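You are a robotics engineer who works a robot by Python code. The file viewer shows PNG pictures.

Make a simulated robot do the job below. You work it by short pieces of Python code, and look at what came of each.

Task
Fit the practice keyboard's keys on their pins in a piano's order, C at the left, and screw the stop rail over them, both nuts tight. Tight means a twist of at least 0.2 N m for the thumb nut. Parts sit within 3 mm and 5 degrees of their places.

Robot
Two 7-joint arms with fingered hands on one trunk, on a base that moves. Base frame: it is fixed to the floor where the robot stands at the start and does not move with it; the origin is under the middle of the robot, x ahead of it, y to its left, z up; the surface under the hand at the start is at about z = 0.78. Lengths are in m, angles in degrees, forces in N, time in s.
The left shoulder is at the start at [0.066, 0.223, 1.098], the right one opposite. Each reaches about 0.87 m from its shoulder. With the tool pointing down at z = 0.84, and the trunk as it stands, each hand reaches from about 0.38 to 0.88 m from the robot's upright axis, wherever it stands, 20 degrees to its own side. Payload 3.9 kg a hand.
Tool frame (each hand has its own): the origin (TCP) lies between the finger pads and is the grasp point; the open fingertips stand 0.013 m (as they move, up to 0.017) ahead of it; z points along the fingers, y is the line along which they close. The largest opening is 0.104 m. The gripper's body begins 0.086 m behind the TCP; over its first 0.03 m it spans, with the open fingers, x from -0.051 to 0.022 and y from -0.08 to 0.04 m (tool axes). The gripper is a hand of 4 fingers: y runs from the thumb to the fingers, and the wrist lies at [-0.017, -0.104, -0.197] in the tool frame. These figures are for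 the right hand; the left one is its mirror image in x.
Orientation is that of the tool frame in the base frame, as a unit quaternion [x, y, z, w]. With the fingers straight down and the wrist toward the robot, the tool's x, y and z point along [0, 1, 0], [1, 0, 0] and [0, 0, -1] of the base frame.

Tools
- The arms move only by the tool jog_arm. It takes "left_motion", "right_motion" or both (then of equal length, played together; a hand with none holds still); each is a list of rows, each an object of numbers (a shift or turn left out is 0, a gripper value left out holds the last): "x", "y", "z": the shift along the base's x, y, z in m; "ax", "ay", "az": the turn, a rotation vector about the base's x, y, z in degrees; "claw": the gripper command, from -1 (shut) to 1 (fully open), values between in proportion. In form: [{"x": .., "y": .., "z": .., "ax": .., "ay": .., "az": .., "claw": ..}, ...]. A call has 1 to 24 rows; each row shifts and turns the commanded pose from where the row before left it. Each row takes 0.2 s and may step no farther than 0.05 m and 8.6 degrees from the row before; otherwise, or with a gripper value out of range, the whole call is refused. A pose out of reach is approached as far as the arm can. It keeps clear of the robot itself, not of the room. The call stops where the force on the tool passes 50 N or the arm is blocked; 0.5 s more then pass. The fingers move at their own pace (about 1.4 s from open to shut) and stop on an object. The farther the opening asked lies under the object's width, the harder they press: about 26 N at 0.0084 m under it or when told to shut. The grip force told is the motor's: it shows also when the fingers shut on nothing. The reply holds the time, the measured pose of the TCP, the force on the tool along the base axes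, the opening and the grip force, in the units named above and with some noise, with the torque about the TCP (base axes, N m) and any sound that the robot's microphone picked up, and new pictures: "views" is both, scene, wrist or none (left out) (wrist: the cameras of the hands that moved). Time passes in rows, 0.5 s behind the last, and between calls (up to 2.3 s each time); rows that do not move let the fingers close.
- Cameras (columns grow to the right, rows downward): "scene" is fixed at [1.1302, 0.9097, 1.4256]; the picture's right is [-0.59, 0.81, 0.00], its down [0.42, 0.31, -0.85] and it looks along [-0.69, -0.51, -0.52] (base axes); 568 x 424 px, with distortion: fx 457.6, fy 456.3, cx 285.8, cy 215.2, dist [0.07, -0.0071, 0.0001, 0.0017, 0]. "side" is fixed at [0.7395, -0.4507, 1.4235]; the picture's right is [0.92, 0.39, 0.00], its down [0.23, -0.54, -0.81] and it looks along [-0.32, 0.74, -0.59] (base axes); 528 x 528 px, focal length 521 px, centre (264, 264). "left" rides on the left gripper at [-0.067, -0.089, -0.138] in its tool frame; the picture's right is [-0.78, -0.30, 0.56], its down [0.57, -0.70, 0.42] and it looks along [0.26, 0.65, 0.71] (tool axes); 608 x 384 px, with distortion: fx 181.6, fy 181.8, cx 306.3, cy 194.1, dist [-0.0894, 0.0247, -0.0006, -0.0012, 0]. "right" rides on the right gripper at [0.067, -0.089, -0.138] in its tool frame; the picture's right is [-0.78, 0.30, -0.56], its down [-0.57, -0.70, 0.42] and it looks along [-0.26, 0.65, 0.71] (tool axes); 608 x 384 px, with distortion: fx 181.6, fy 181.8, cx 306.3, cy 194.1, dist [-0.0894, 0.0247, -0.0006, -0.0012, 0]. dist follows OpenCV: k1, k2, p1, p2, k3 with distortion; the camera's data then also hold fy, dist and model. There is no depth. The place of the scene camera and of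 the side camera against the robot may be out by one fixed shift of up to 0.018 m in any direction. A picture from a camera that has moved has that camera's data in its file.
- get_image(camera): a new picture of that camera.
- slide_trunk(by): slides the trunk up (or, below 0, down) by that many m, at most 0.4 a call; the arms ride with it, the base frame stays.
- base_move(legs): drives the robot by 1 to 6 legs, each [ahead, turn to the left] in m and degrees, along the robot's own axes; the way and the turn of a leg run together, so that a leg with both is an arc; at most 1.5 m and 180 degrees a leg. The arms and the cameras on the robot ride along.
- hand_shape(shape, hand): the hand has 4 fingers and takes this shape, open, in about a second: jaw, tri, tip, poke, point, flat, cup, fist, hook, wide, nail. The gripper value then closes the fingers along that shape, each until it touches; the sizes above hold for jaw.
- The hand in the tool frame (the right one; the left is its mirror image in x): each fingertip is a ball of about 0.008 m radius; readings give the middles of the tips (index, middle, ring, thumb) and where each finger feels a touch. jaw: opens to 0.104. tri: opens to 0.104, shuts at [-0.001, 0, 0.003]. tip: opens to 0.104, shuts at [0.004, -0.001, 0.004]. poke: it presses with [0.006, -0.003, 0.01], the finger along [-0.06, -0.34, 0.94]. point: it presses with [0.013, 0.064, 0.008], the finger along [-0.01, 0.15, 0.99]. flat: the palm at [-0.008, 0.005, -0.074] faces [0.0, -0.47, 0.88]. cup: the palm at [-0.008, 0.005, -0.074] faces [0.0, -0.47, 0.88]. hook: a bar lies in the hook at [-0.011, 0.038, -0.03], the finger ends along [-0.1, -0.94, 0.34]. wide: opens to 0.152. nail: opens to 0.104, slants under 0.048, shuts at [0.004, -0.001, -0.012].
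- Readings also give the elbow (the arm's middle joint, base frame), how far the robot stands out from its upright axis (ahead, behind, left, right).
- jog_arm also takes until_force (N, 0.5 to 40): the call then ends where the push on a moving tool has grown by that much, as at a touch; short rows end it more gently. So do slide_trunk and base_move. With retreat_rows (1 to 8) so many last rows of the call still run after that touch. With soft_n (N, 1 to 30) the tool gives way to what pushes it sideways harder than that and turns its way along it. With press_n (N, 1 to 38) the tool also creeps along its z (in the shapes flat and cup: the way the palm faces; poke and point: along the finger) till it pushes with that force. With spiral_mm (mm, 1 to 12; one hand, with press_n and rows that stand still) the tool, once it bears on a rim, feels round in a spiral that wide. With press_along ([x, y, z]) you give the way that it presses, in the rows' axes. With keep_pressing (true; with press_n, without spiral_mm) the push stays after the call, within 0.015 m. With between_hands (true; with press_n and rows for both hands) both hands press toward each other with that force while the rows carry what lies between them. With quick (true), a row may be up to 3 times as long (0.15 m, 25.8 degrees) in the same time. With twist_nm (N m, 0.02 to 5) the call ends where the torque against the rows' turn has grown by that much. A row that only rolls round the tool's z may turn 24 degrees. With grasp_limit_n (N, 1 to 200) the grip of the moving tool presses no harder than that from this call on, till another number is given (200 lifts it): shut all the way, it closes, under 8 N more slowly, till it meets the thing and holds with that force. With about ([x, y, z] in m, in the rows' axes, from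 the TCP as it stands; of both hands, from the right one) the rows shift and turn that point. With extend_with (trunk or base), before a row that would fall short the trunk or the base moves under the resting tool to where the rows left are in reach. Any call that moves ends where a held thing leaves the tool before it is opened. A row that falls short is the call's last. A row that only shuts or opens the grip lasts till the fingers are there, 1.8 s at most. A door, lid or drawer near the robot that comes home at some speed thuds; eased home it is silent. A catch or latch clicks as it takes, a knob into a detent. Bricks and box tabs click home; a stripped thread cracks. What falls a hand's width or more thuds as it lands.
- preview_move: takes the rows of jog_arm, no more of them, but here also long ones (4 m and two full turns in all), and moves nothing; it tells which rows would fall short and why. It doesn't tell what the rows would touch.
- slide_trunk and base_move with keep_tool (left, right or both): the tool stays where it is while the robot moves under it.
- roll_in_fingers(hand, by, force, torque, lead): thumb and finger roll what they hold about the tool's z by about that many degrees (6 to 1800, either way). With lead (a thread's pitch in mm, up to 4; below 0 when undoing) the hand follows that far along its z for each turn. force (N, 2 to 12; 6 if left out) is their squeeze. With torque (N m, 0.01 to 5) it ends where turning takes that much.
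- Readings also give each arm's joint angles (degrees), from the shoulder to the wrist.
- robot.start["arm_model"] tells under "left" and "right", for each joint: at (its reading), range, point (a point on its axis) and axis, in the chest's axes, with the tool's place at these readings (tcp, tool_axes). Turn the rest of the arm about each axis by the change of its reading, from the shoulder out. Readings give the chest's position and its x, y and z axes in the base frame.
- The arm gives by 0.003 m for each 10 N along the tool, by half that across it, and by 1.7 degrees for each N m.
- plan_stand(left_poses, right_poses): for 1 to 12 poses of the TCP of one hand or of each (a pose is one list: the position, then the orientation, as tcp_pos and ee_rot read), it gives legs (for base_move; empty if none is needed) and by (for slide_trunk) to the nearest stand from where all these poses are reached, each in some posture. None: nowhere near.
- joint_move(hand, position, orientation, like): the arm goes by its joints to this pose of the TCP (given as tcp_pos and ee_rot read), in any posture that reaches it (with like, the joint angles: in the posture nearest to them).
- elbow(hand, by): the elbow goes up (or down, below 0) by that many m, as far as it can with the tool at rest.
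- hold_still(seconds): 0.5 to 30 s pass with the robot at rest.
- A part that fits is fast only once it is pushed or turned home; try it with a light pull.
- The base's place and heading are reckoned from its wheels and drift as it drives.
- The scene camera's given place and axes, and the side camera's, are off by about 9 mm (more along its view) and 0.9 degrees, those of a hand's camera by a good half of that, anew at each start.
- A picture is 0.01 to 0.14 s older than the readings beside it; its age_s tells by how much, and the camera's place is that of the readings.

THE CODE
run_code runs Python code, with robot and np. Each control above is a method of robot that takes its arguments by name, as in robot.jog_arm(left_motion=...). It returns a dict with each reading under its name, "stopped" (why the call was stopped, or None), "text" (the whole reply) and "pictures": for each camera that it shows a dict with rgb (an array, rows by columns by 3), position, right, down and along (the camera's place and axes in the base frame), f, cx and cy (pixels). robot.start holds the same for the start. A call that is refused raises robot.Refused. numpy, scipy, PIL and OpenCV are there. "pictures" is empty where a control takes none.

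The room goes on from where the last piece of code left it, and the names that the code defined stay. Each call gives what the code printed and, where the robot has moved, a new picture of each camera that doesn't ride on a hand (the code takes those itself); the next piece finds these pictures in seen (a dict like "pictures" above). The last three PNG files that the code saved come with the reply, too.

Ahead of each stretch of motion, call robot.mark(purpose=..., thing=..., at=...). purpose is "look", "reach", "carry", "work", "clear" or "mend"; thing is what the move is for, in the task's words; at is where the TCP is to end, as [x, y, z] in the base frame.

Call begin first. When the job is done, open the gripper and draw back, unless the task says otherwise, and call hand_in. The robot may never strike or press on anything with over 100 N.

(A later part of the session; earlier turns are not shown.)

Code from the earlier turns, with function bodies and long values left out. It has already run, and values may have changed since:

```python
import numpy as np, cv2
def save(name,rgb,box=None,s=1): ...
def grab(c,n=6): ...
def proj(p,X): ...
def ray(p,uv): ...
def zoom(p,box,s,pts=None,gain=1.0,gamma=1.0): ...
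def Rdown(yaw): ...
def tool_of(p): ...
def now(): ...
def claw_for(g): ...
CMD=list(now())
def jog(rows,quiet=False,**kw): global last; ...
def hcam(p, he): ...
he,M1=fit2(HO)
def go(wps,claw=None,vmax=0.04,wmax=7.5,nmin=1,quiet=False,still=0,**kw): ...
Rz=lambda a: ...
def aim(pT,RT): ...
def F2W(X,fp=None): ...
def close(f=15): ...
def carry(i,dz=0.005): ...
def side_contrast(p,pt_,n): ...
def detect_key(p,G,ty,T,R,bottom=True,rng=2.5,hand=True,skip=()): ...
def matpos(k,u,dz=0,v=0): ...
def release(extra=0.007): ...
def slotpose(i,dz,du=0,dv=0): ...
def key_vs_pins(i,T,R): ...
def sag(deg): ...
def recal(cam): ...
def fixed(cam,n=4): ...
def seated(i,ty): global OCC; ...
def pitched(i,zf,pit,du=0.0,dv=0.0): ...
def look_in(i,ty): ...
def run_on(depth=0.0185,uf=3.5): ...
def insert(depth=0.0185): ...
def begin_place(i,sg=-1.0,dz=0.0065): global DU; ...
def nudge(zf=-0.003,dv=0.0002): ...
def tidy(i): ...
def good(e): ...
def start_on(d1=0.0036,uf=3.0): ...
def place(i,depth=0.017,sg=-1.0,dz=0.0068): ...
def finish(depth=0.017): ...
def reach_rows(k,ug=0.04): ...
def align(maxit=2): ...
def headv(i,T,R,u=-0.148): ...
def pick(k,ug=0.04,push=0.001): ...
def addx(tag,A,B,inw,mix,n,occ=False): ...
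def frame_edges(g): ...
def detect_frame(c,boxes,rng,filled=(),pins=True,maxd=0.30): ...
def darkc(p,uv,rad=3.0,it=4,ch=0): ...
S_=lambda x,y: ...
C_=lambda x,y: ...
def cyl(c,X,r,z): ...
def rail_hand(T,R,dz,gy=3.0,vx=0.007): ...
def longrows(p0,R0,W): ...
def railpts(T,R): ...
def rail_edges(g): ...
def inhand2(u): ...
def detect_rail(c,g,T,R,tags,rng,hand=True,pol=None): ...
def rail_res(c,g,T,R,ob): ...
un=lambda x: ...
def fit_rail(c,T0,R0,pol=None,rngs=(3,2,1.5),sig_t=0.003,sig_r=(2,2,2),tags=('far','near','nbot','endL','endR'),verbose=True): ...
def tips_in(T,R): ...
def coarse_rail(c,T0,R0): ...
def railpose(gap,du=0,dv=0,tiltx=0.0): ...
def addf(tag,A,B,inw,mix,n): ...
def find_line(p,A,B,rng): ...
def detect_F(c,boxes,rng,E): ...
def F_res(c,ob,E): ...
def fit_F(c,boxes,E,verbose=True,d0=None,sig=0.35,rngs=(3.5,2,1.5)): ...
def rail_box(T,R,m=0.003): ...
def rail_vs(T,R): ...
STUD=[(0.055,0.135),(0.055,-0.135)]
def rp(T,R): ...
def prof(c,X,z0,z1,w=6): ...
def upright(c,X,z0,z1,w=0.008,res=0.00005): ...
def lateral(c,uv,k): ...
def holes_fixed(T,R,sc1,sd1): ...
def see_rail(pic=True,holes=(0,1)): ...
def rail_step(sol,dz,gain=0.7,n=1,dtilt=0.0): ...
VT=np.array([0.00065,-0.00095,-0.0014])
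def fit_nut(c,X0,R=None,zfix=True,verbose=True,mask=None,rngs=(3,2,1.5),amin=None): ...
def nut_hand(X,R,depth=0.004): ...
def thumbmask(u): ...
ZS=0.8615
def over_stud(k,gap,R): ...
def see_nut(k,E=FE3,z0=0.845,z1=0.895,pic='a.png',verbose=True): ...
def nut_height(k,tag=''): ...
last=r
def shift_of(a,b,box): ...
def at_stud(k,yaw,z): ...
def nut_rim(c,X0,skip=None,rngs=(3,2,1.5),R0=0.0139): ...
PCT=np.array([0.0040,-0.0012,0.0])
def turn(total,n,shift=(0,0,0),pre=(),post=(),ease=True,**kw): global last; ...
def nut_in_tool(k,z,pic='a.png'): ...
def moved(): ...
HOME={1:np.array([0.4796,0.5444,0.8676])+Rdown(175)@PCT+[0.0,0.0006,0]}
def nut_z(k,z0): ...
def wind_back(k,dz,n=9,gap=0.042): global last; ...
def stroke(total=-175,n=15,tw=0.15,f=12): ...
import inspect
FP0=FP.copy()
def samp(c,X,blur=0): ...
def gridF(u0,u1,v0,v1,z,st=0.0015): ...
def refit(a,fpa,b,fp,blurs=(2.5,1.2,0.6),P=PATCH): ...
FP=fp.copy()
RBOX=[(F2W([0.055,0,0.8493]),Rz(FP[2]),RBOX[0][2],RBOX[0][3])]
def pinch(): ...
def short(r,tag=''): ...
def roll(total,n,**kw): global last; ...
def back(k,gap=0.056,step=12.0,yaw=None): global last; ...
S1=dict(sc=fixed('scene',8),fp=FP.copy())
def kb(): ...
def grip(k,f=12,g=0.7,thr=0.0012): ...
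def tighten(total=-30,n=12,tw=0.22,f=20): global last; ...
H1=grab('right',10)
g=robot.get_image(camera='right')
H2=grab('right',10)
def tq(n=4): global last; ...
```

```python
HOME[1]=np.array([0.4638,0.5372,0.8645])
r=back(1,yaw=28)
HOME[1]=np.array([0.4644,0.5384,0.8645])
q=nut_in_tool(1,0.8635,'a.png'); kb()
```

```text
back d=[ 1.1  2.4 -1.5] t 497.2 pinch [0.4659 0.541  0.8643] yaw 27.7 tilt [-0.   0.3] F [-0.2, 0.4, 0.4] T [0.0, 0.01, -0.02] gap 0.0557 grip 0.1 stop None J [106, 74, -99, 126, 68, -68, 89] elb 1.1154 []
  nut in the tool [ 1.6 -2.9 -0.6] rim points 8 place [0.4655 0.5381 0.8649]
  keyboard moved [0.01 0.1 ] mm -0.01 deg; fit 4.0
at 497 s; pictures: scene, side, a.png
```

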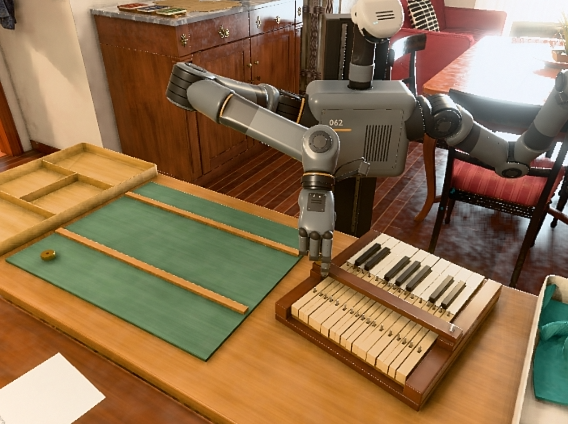

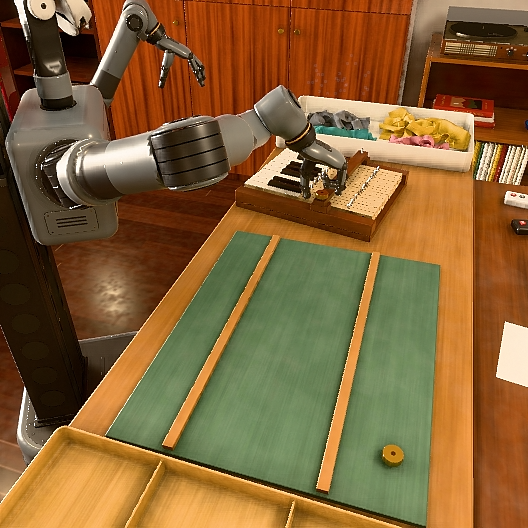

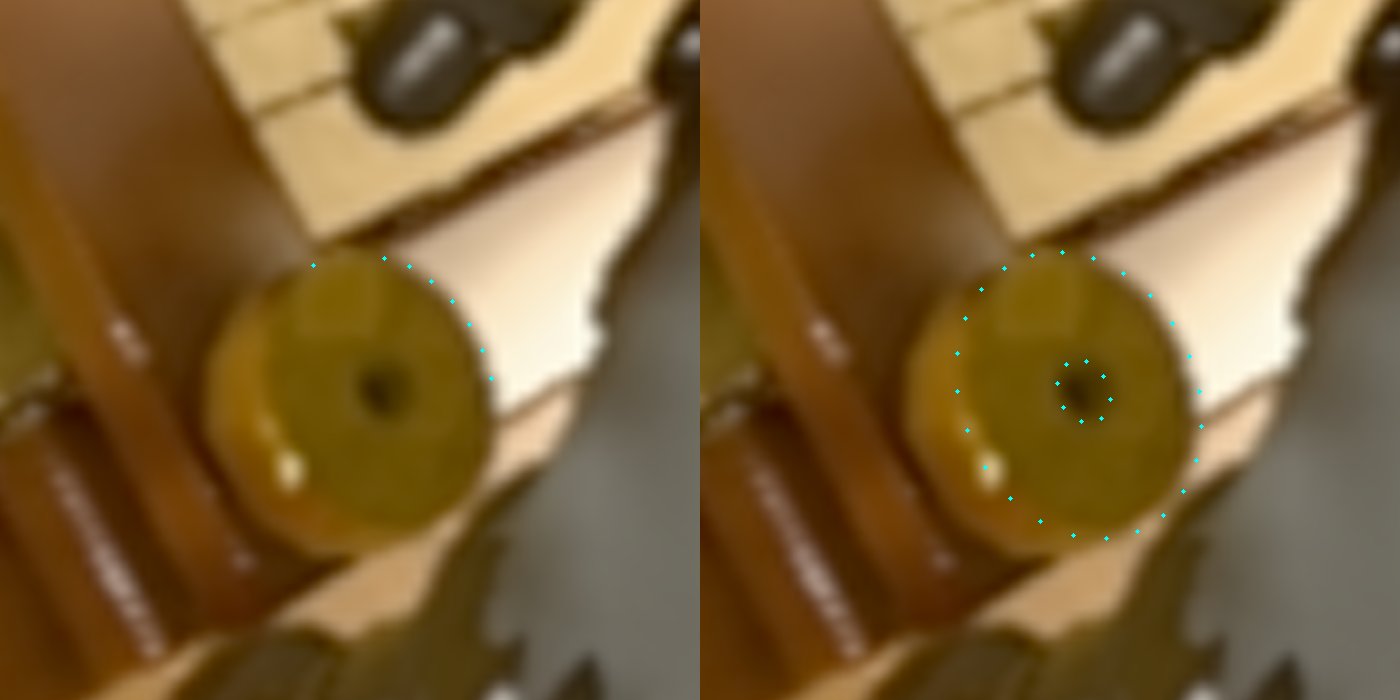

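```python
HOME[1]=np.array([0.4655,0.5383,0.8641])
r=grip(1,f=25,g=0.8)
if np.linalg.norm(r['right_ft_force'])<6:
    r=tighten(total=-36,n=13,tw=0.35,f=None)
    kb()
```

```text
grip d=[-0.3 -2.1 -0.1] t 499.1 pinch [0.4669 0.5382 0.8634] yaw 27.3 tilt [-0.   0.2] F [3.0, -2.6, 0.4] T [0.05, -0.1, -0.11] gap 0.0213 grip 25.2 stop None J [106, 75, -99, 126, 68, -68, 89] elb 1.1159 ['right_touch: [[0.011, 0.0141, 0.0098], -, -, [0.0014, -0.0156, 0.0019]]']
tighten t 502.1 pinch [0.4654 0.5379 0.864 ] yaw 0.7 tilt [0.1 0.3] F [-0.3, -0.5, 0.3] T [0.04, 0.0, 0.01] gap 0.0055 grip 24.6 stop stopped in row 11 (right hand): the held thing left the tool; the commanded pose is now the measured one J [109, 66, -99, 122, 74, -85, 114] elb 1.1235 []
['stops so far: 1', 'stopped in row 11 (right hand): the held thing left the tool; the commanded pose is now the measured one']
  keyboard moved [-7.93 15.45] mm -2.11 deg; fit 7.7
at 502 s; pictures: scene, side
```

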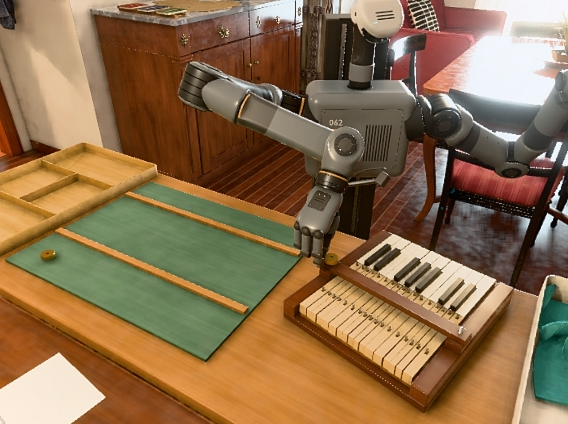

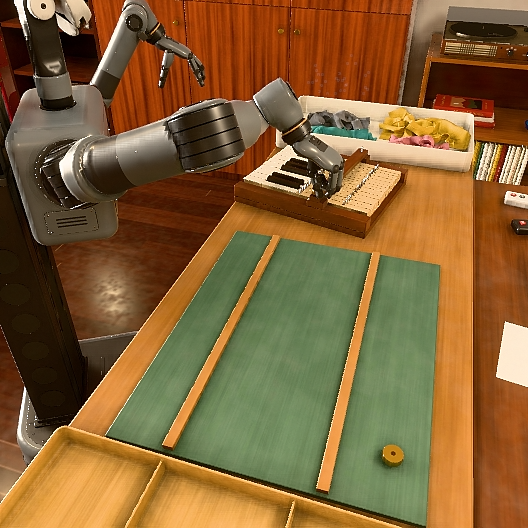

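```python
print(last['text'])
sc3=fixed('scene',16); sd3=fixed('side',16); H3=grab('right',10)
fp,e=refit(S1['sc'],S1['fp'],sc3,FP+[-0.0079,0.0155,np.radians(-2.1)]); print(fp,e,'from start',((fp-FP0)[:2]*1000).round(1),np.degrees(fp[2]-FP0[2]))
FP=fp.copy(); RBOX=[(F2W([0.055,0,0.8493]),Rz(FP[2]),RBOX[0][2],RBOX[0][3])]
print([F2W([*s,ZS]).round(4) for s in STUD])
save('s1.png',zoom(sc3,(265,200,565,420),4,gamma=0.8))
save('s2.png',zoom(sd3,(225,110,445,255),6,gamma=0.8))
save('s3.png',zoom(H3,(200,130,420,320),5,gamma=0.7))
```

```text
clock: 502.1
left_tcp_pos: [-0.0936, 0.9144, 0.9283]
left_ee_rot: [0.454, 0.891, 0.001, 0.0]
left_ft_force: [-0.6, 0.7, 0.0]
left_ft_torque: [0.01, -0.02, -0.01]
left_finger_gap: 0.1036
left_gripper_force: 0.0
left_shape: jaw
left_fingertips: [[-0.0117, 0.0588, 0.0032], [0.0109, 0.06, 0.0039], [0.0355, 0.0602, -0.0001], [0.0, -0.0605, 0.0005]]
left_joint angles: [-11.1, 54.6, 61.4, 131.3, 79.4, -110.5, 8.0]
left_elbow: [-0.3163, 0.712, 0.8331]
right_tcp_pos: [0.4681, 0.535, 0.8641]
right_ee_rot: [0.702, 0.713, -0.001, -0.002]
right_ft_force: [-0.3, -0.5, 0.3]
right_ft_torque: [0.04, 0.0, 0.01]
right_finger_gap: 0.0055
right_gripper_force: 24.6
right_shape: tip
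right_fingertips: [[0.0073, 0.0075, 0.0022], [-0.0103, -0.0033, -0.0463], [-0.0298, -0.0062, -0.0534], [-0.0019, -0.0041, 0.0026]]
right_joint angles: [108.7, 65.9, -98.6, 122.1, 73.7, -85.0, 113.9]
right_elbow: [0.3909, 0.1711, 1.1235]
right joints allow a turn about the tool's z of: [110.0, -250.0]
trunk travel left (down, up): [-0.432, 0.508]
robot x, y, heading: [-0.0711, 0.3065, 36.1]
stands out: [0.614, 0.235, 0.557, 0.46]
chest position: [-0.0722, 0.3096, 0.9791]
chest axes: [[0.8084, 0.5887, 0.0], [-0.5887, 0.8084, 0.0001], [0.0, -0.0001, 1.0]]
stops so far: 1
stopped in row 11 (right hand): the held thing left the tool; the commanded pose is now the measured one
[ 0.4142902   0.69466014 -0.13528544] 7.750210282555527 from start [-19.5  13.7] -3.5376055246448517
[array([0.487 , 0.821 , 0.8615]), array([0.4506, 0.5535, 0.8615])]
at 502 s; pictures: s1.png, s2.png, s3.png
```

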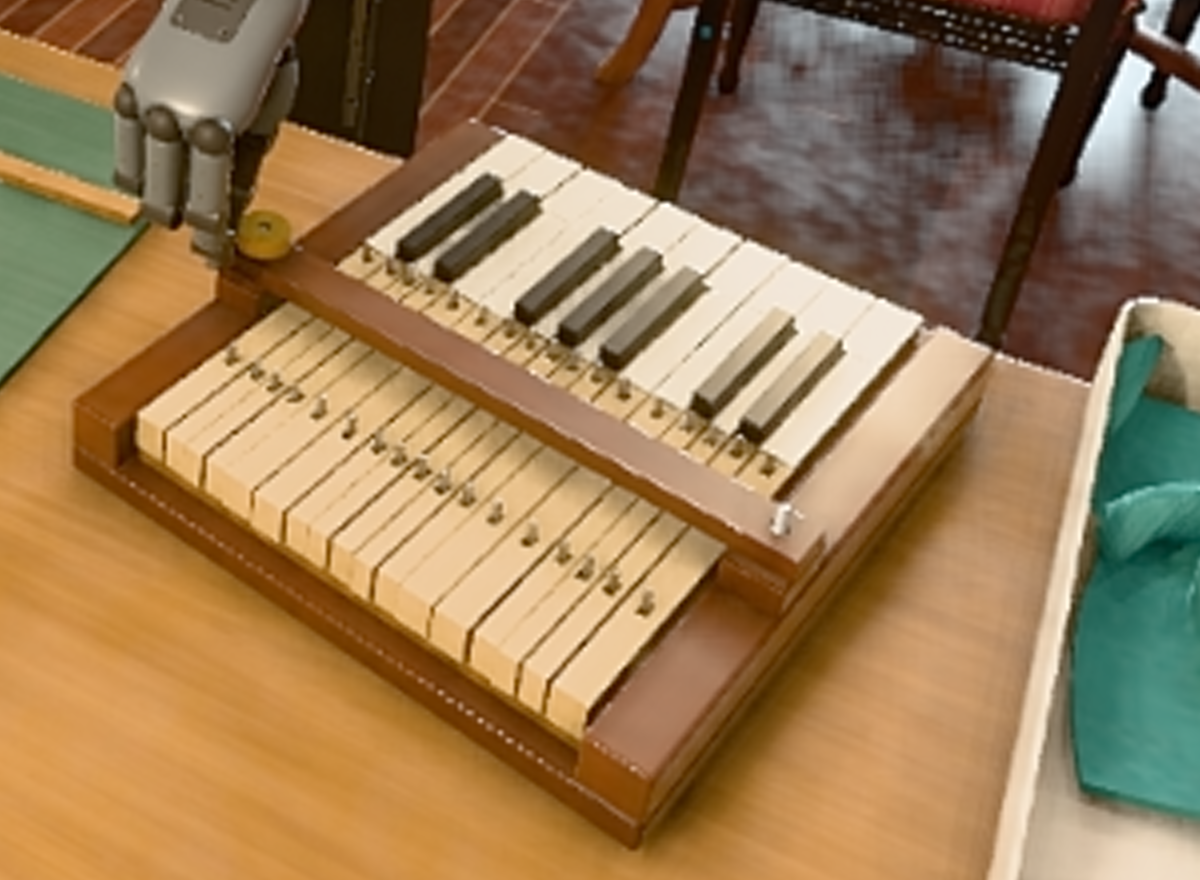

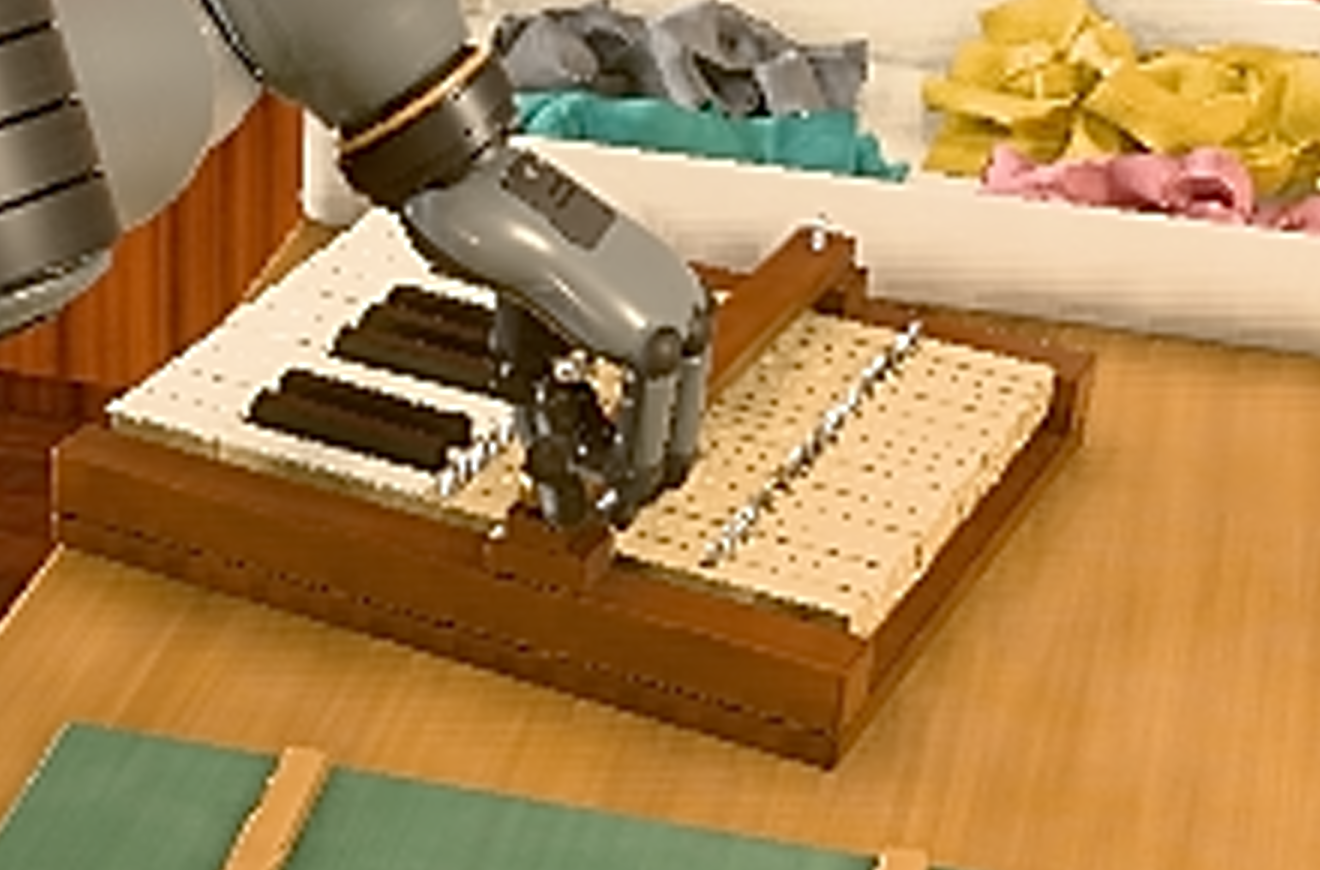

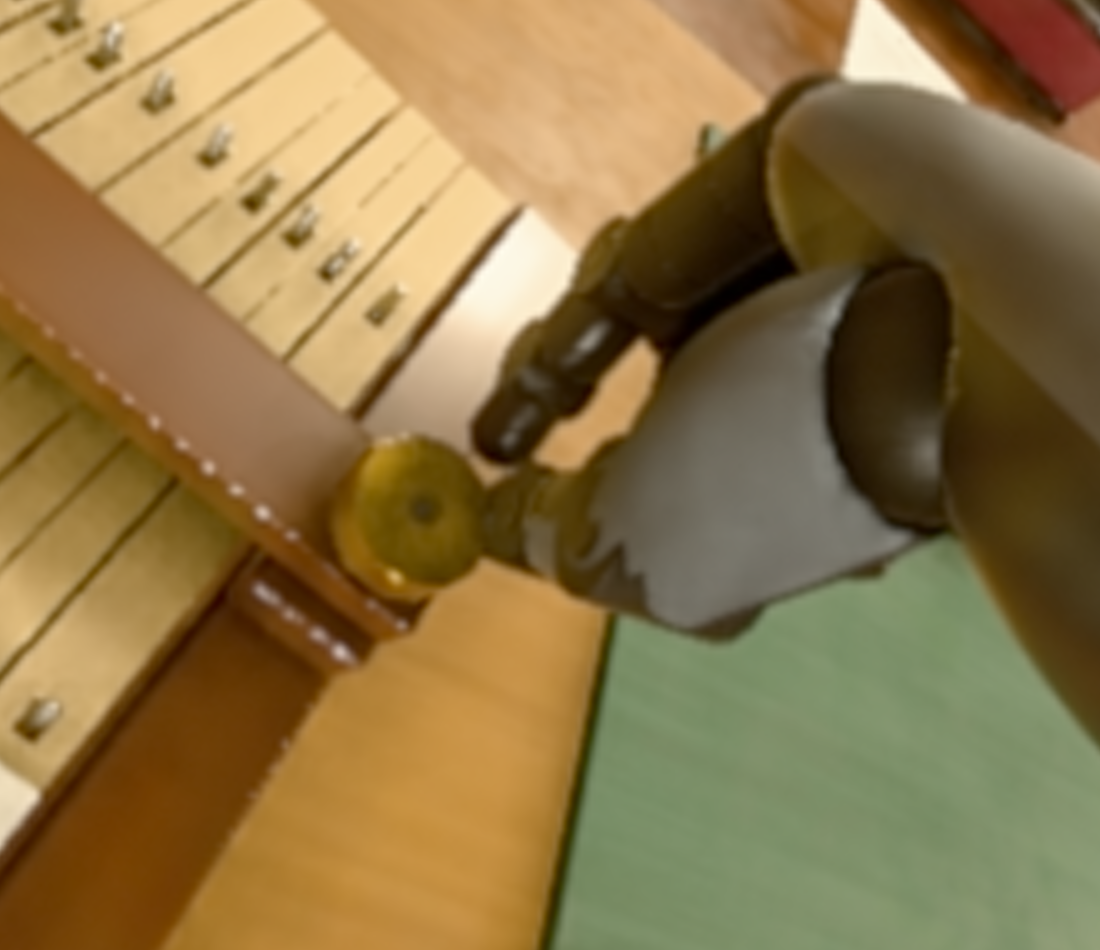

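```python
S1=dict(sc=sc3,fp=FP.copy())
robot.mark(purpose='mend',thing='right thumb nut',at=[0.4505,0.5530,0.865])
CMD[:]=list(now())
r=jog([dict(x=0.001,y=-0.001,z=0.006),dict(x=-0.001,y=0.0,z=0.013,az=4),dict(x=-0.007,y=0.008,z=0.009,az=7),dict(x=-0.006,y=0.007,z=0.001,az=7),dict(x=-0.003,y=0.003,az=5)],quiet=True); short(r,'lift')
r=robot.hand_shape(shape='tri',hand='right'); last=r; short(r,'tri'); print(r['right_fingertips'])
kb()
p=grab('right',10); c=hcam(p,he); X0=F2W([*STUD[1],0.8635]); X,pts=fit_nut(c,X0+[0.001,-0.001,0]); print((X-X0)*1000)
save('a.png',zoom(c,(240,150,380,290),7,np.vstack([cyl(c,X,0.0139,X[2]),cyl(c,X,0.003,X[2])[::3]]),gamma=0.7))
```

```text
lift t 503.6 pinch [0.4478 0.5553 0.8924] yaw 23.5 tilt [-0.2  0.2] F [0.5, 0.3, 0.1] T [0.01, -0.03, -0.01] gap 0.0 grip 24.9 stop None J [108, 71, -94, 125, 73, -75, 93] elb 1.1252 []
tri t 504.5 pinch [0.448  0.5552 0.8921] yaw 23.4 tilt [-0.2  0.3] F [-0.5, 0.3, -0.6] T [0.04, 0.01, 0.01] gap 0.0909 grip 0.1 stop None J [108, 71, -94, 125, 73, -75, 93] elb 1.1252 []
[[0.0118, 0.0516, 0.0051], [-0.0111, 0.0515, 0.0037], [-0.0301, -0.0064, -0.0546], [-0.0004, -0.054, 0.0035]]
  keyboard moved [-0.01  0.07] mm 0.0 deg; fit 3.5
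  nut [0.4513 0.5531 0.8635] rim n 13 res [ 0.   0.1  0.3 -0.1  0.   0.3 -0.1  0.2  0.   0.   0.3  0.1  0.1] hole [-1.16  0.35]
[ 0.72736882 -0.36795635 -0.0064551 ]
at 505 s; pictures: scene, side, a.png
```

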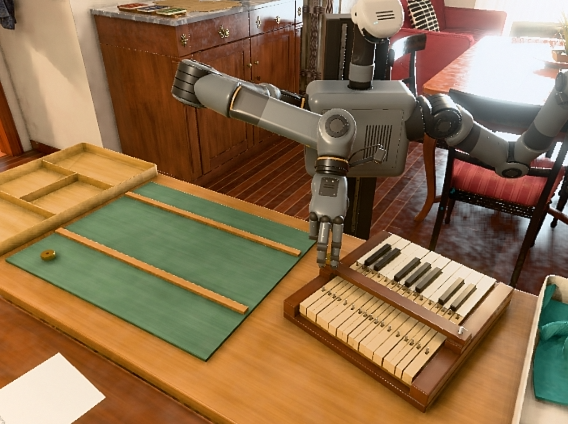

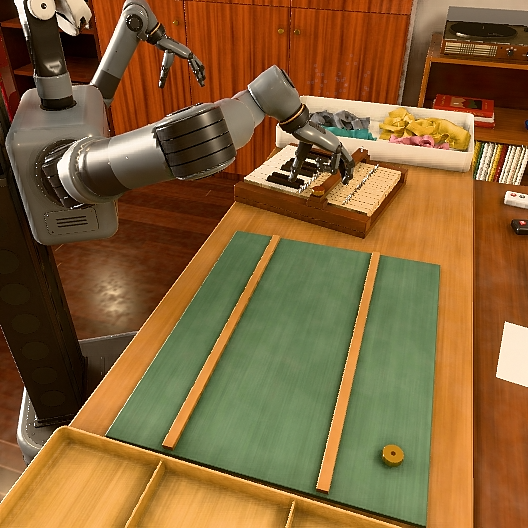

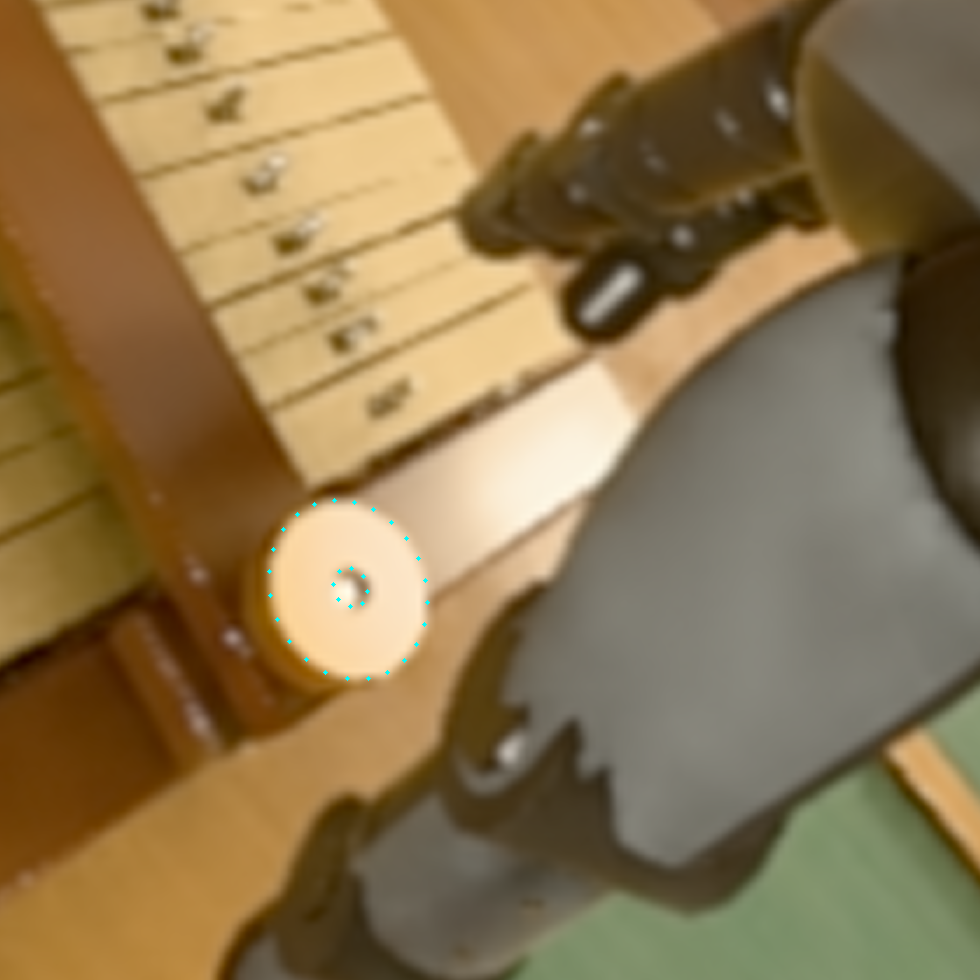

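```python
PCT_TIP=PCT.copy(); PCT=np.array([-0.001,-0.001,0.0])
R=Rdown(25); t=X-R@(PCT-VT); t[2]=0.8652
CMD[:]=list(now())
pc,Rc=aim(t,R); mid=pc+[0,0,0.008]
r=go([(mid,Rc),(pc,Rc)],claw=claw_for(0.048),vmax=0.008,quiet=True,still=1); short(r,'down'); print(r['right_fingertips'])
q=nut_in_tool(1,0.8635,'a.png')
```

```text
down t 506.4 pinch [0.4516 0.552  0.865 ] yaw 25.2 tilt [0.2 0.2] F [-0.2, 0.0, 0.2] T [-0.04, 0.01, -0.02] gap 0.0458 grip 0.1 stop None J [106, 70, -97, 126, 68, -72, 94] elb 1.118 []
[[0.0096, 0.0311, 0.0041], [-0.0113, 0.032, 0.0039], [-0.0306, -0.0074, -0.0543], [-0.0001, -0.032, 0.0031]]
  nut in the tool [-0.1  1.4  0.1] rim points 4 place [0.4534 0.5538 0.8649]
at 506 s; pictures: scene, side, a.png
```

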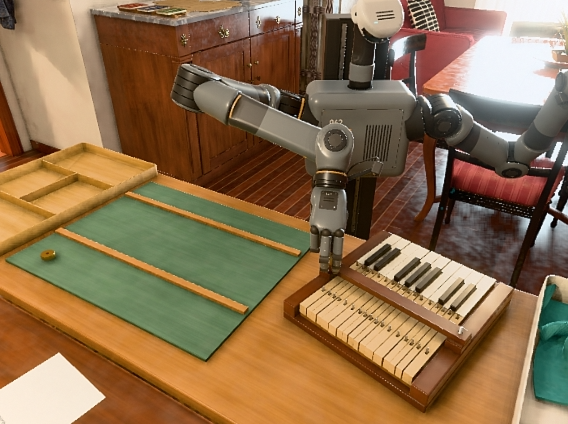

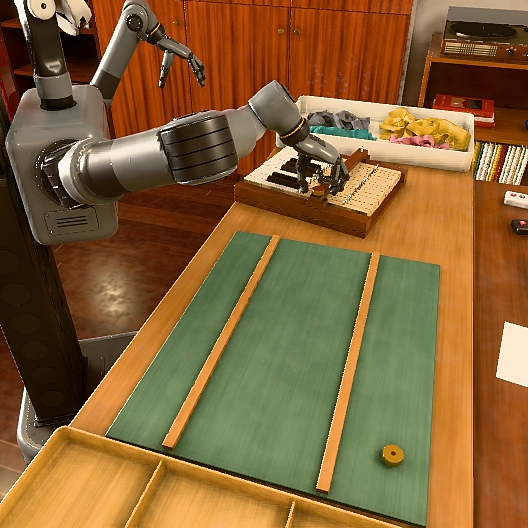

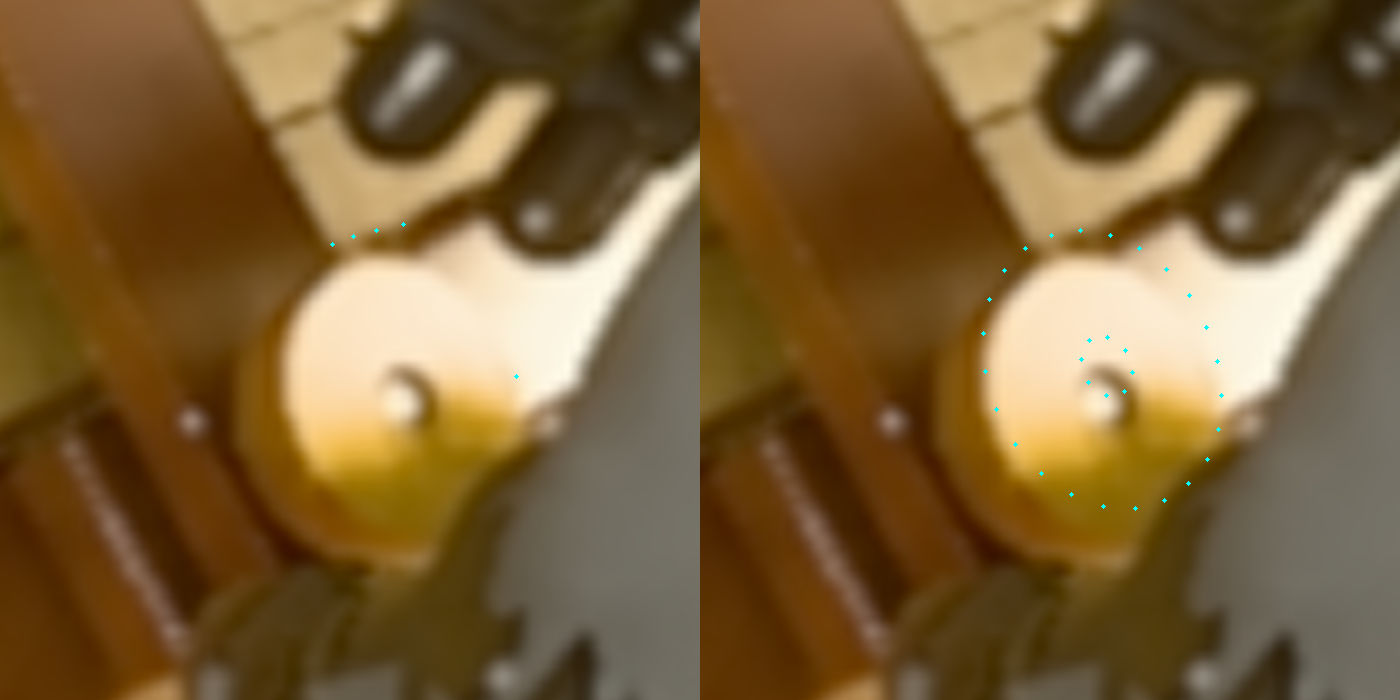

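```python
def hole_in_tool(uv,z):
    p=grab('right',4); c=hcam(p,he); t,Rt=tool_of(p); r_=ray(c,np.array(uv,float)); Xn=c['position']+r_*(z-c['position'][2])/r_[2]
    q=Rt.T@(Xn-t)+VT; print('nut in the tool',(q*1000).round(1),'place',(t+Rt@q).round(4)); return q
hole_in_tool((305.5,229.8),0.8635); hole_in_tool((305.5,229.8),0.8645)
```

```text
nut in the tool [-1.2 -1.7  0.1] place [0.451  0.5516 0.8649]
nut in the tool [-0.7 -2.3 -0.9] place [0.4503 0.5517 0.8659]
at 506 s; pictures: none, as the robot has not moved
```

```python
r=jog([dict(claw=-1)],quiet=True,grasp_limit_n=18); short(r,'grip'); print(r['right_fingertips']); kb()
H4=grab('right',8); save('a.png',zoom(H4,(265,190,335,260),10,gamma=0.7))
```

```text
grip t 507.9 pinch [0.4527 0.553  0.8662] yaw 25.3 tilt [ 0.3 -0. ] F [1.6, 1.0, 0.8] T [0.03, -0.01, -0.01] gap 0.0153 grip 16.5 stop None J [106, 70, -97, 126, 68, -72, 94] elb 1.118 ['right_touch: [[0.0055, 0.0092, 0.0047], [-0.0079, 0.0103, 0.0046], -, [-0.0012, -0.0155, 0.0029]]']
[[0.0081, 0.0138, 0.0051], [-0.0109, 0.0137, 0.0052], [-0.0306, -0.0074, -0.0543], [-0.0004, -0.0234, 0.0035]]
  keyboard moved [0.01 0.07] mm 0.01 deg; fit 3.7
at 508 s; pictures: scene, side, a.png
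```

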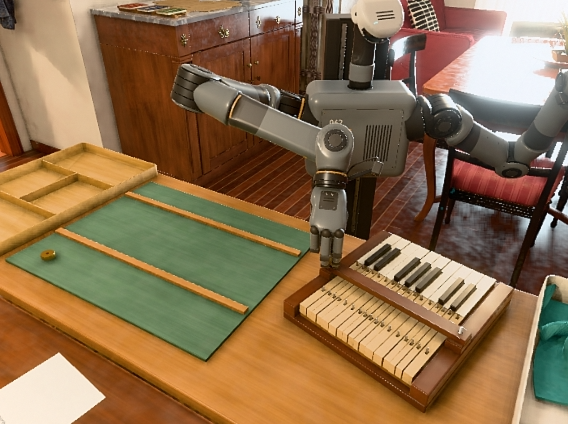

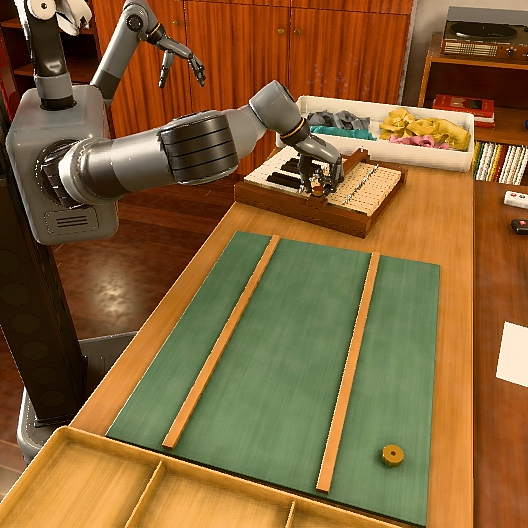

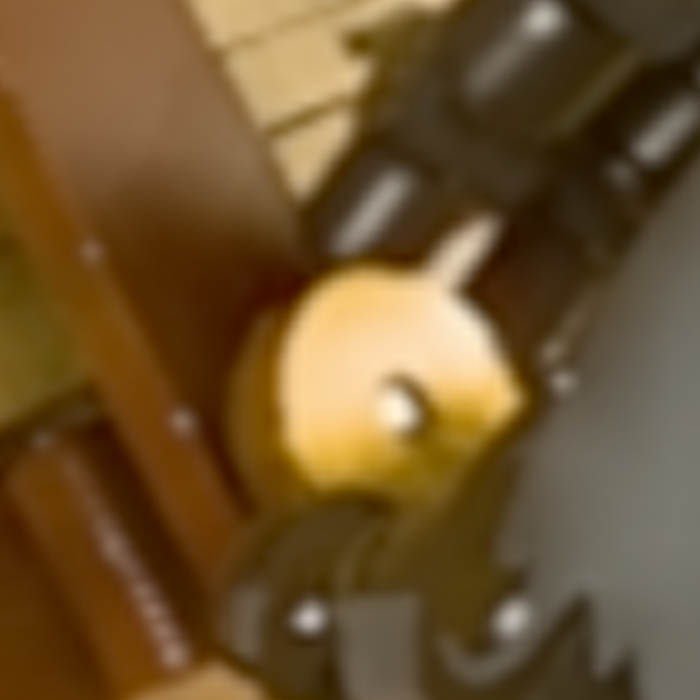

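```python
PCT=np.array([-0.001,-0.002,0.0])
robot.mark(purpose='work',thing='right thumb nut',at=[0.4525,0.555,0.866])
r=tighten(total=-18,n=8,tw=0.33,f=None); print(r['right_fingertips']); kb()
```

```text
tighten t 510.3 pinch [0.4502 0.5557 0.8663] yaw 7.5 tilt [ 0.2 -0.4] F [1.0, 4.9, 0.8] T [0.03, -0.01, 0.07] gap 0.0136 grip 18.0 stop None J [109, 64, -98, 122, 72, -83, 111] elb 1.1235 ['right_touch: [[0.0038, 0.0072, 0.0044], [-0.0104, 0.0095, 0.0041], -, [0.0011, -0.0133, 0.003]]']
['chest axes: [[0.8086, 0.5883, -0.0011], [-0.5883, 0.8086, -0.001], [0.0003, 0.0015, 1.0]]', 'stops so far: 1']
[[0.0074, 0.0109, 0.0038], [-0.0106, 0.0149, 0.004], [-0.0295, -0.0039, -0.065], [0.0029, -0.0197, 0.0028]]
  keyboard moved [-0.01  0.05] mm 0.0 deg; fit 3.2
at 510 s; pictures: scene, side
```

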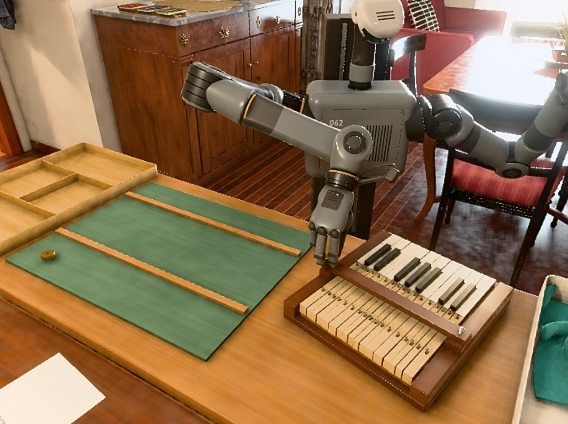

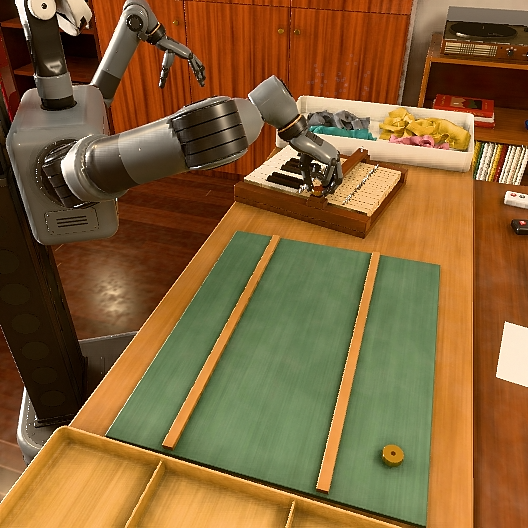

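```python
def tighten(total=-30,n=12,tw=0.22,f=None,relief=0.0003):
    global last
    R=now()[1]; F=np.array(last['right_ft_force']); F[2]=0
    d=F*relief if np.linalg.norm(F)>2.5 else np.zeros(3)
    rows=[dict(az=float(total/n)) for i in range(n)]
    for w in rows[:2]: w.update(x=float(d[0]/2),y=float(d[1]/2))
    kw={}
    if f: rows=[dict(claw=-1)]+rows; kw=dict(grasp_limit_n=f)
    r=robot.jog_arm(right_motion=rows,about=[float(x) for x in R@PCT],twist_nm=tw,**kw); last=r; CMD[:]=list(now()); short(r,'tighten')
    print('   tips',r['right_fingertips']); return r
r=tighten(total=-20,n=7,tw=0.26); kb()
H5=grab('right',8); save('a.png',np.hstack([zoom(H4,(265,190,335,260),10,gamma=0.7),zoom(H5,(265,190,335,260),10,gamma=0.7)]))
```

```text
tighten t 512.1 pinch [0.4513 0.5574 0.8664] yaw -12.6 tilt [ 0.2 -0.3] F [2.0, 9.1, 0.7] T [0.01, -0.04, 0.09] gap 0.0102 grip 17.7 stop None J [109, 57, -96, 116, 80, -94, 127] elb 1.1244 ['right_touch: [[0.005, 0.0057, 0.0056], [-0.0099, 0.0106, 0.004], -, [0.0004, -0.0123, 0.0027]]']
   tips [[0.0071, 0.0057, 0.0042], [-0.0109, 0.0121, 0.0043], [-0.0295, -0.0039, -0.065], [0.0019, -0.0165, 0.0021]]
  keyboard moved [-0.09 -0.12] mm 0.01 deg; fit 4.2
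at 512 s; pictures: scene, side, a.png
```

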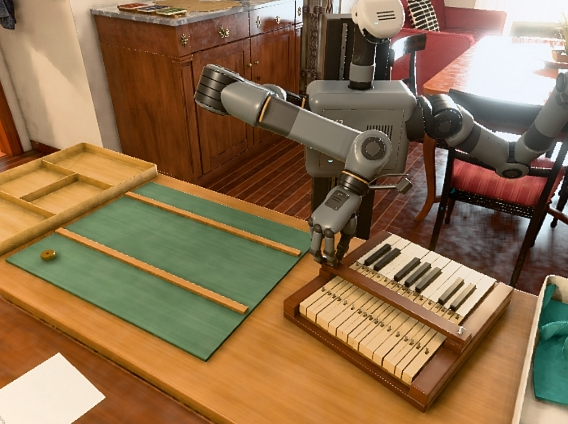

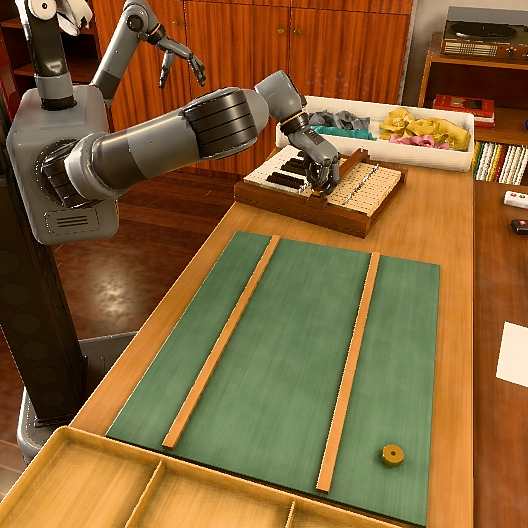

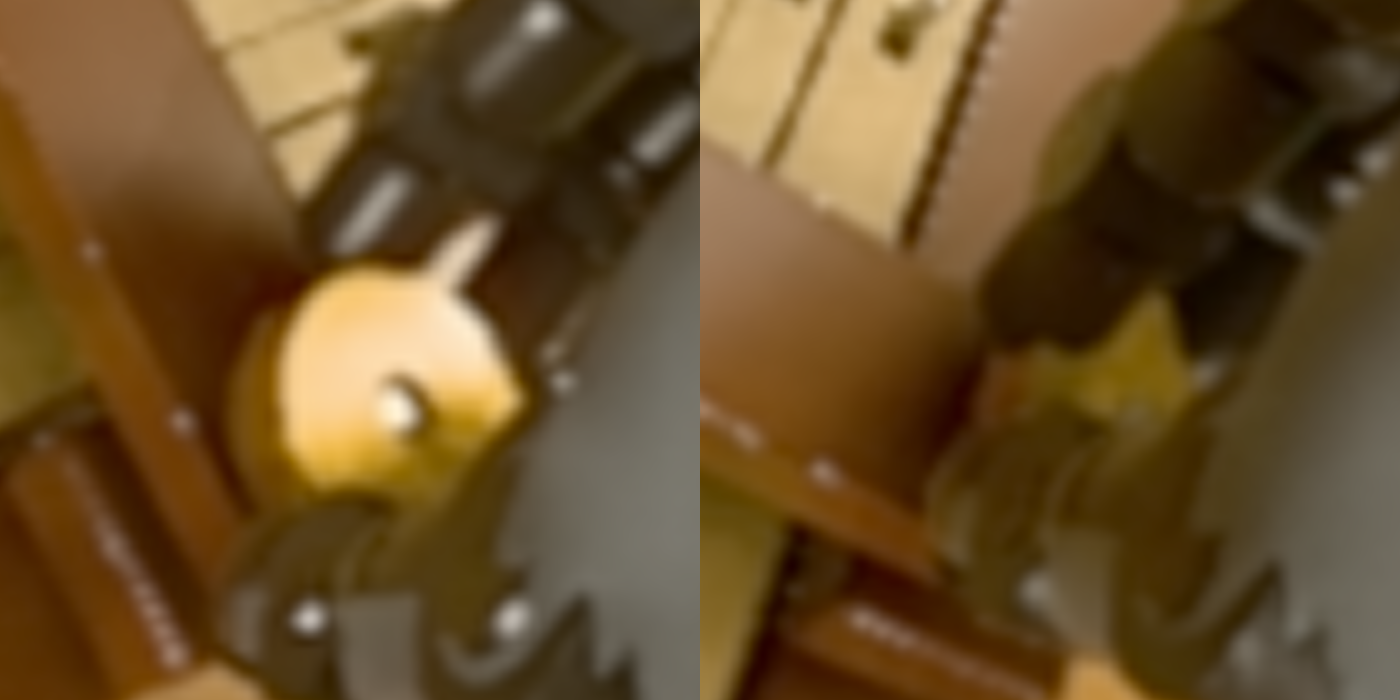

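```python
sc5=fixed('scene',16); sd5=fixed('side',16); X=F2W([*STUD[1],ZS])
p=grab('right',12); c=hcam(p,he); t,Rt=tool_of(p)
tips=np.array(last['right_fingertips'])[[0,1,3]]; W=t+(tips-VT)@Rt.T; print(W.round(4), X)
def ball(c,Q,r=0.008):
    v=Q-c['position']; v/=np.linalg.norm(v); a=np.cross(v,[0,0,1.]); a/=np.linalg.norm(a); b=np.cross(v,a); an=np.linspace(0,2*np.pi,20,endpoint=False)
    return proj(c,Q+r*(np.outer(np.cos(an),a)+np.outer(np.sin(an),b)))
Xn=np.array([0.4513,0.5531,0.8635])
ims=[]
for cc,s,h in ((c,9,38),(sc5,16,21.375),(sd5,16,21.375)):
    u=proj(cc,Xn).ravel(); box=(u[0]-h,u[1]-h,u[0]+h,u[1]+h)
    pts=np.vstack([ball(cc,w) for w in W]+[cyl(cc,Xn,0.014,0.8635)])
    ims.append(np.vstack([zoom(cc,box,s,gamma=0.6)[:680,:680],zoom(cc,box,s,pts,gamma=0.6)[:680,:680]]))
save('a.png',np.hstack(ims))
```

```text
[[0.4614 0.5628 0.8608]
 [0.4638 0.5439 0.8607]
 [0.4386 0.5626 0.8628]] [0.45057978 0.55347563 0.8615    ]
at 512 s; pictures: none, as the robot has not moved
```

View a.png

```text
The path a.png is not an absolute path, it should start with `/`. Maybe you meant /a.png?
```

```python
print([i.shape for i in ims])
save('b.png',np.hstack([cv2.resize(i,(500,1000)) for i in ims]))
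import os; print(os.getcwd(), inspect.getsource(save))
```

```text
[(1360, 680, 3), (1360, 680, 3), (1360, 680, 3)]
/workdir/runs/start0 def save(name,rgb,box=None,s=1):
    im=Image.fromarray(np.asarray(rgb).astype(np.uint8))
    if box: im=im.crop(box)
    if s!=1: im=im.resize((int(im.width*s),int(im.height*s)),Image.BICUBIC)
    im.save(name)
at 512 s; pictures: b.png
```

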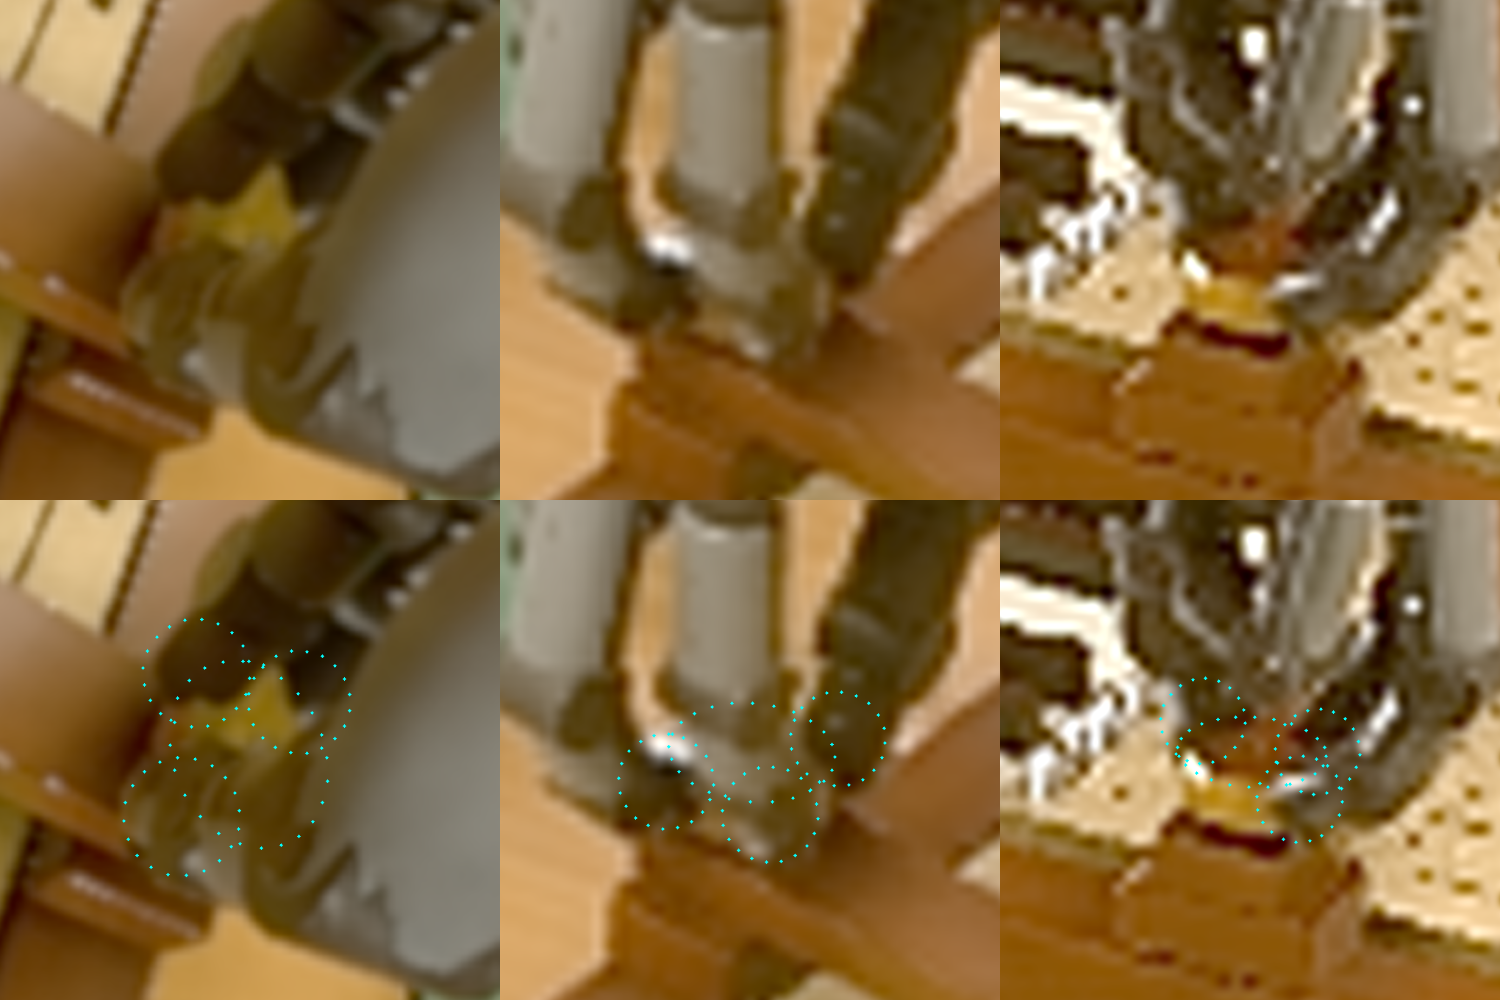

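```python
print('clock',last['clock'],'pinch',pinch().round(4))
robot.mark(purpose='mend',thing='right thumb nut',at=[0.454,0.560,0.8664])
r=jog([dict(x=0.0004,y=0.0017),dict(x=0.0004,y=0.0017)],quiet=True); short(r,'ease'); print(r['right_fingertips']); kb()
def tipc(r):
    T=np.array(r['right_fingertips'])[[0,1,3],:2]; A=2*(T[1:]-T[0]); b=(T[1:]**2).sum(1)-(T[0]**2).sum(); c=np.linalg.solve(A,b)
    print('  circle of the tips: centre',(c*1000).round(1),'radius',round(np.linalg.norm(T[0]-c)*1000,1),'angles',np.degrees(np.arctan2(*(T-c).T[::-1])).round()); return c
tipc(r)
```

```text
clock 512.1 pinch [0.4513 0.5574 0.8664]
ease t 512.7 pinch [0.4531 0.5595 0.8653] yaw -12.8 tilt [-0.  -0.2] F [-0.3, 2.6, -0.2] T [-0.04, 0.0, -0.02] gap 0.0087 grip 18.1 stop None J [109, 56, -96, 115, 80, -94, 126] elb 1.128 ['right_touch: [[0.0039, 0.0049, 0.0067], [-0.0095, 0.0116, 0.0032], -, [0.0002, -0.0133, 0.0015]]']
[[0.0068, 0.0053, 0.0021], [-0.0113, 0.013, 0.0032], [-0.0295, -0.0039, -0.065], [0.002, -0.0153, 0.0023]]
  keyboard moved [-0.1  -0.13] mm 0.01 deg; fit 4.2
  circle of the tips: centre [-7.1 -2.3] radius 15.9 angles [ 29. 105. -55.]
at 513 s; pictures: scene, side
```

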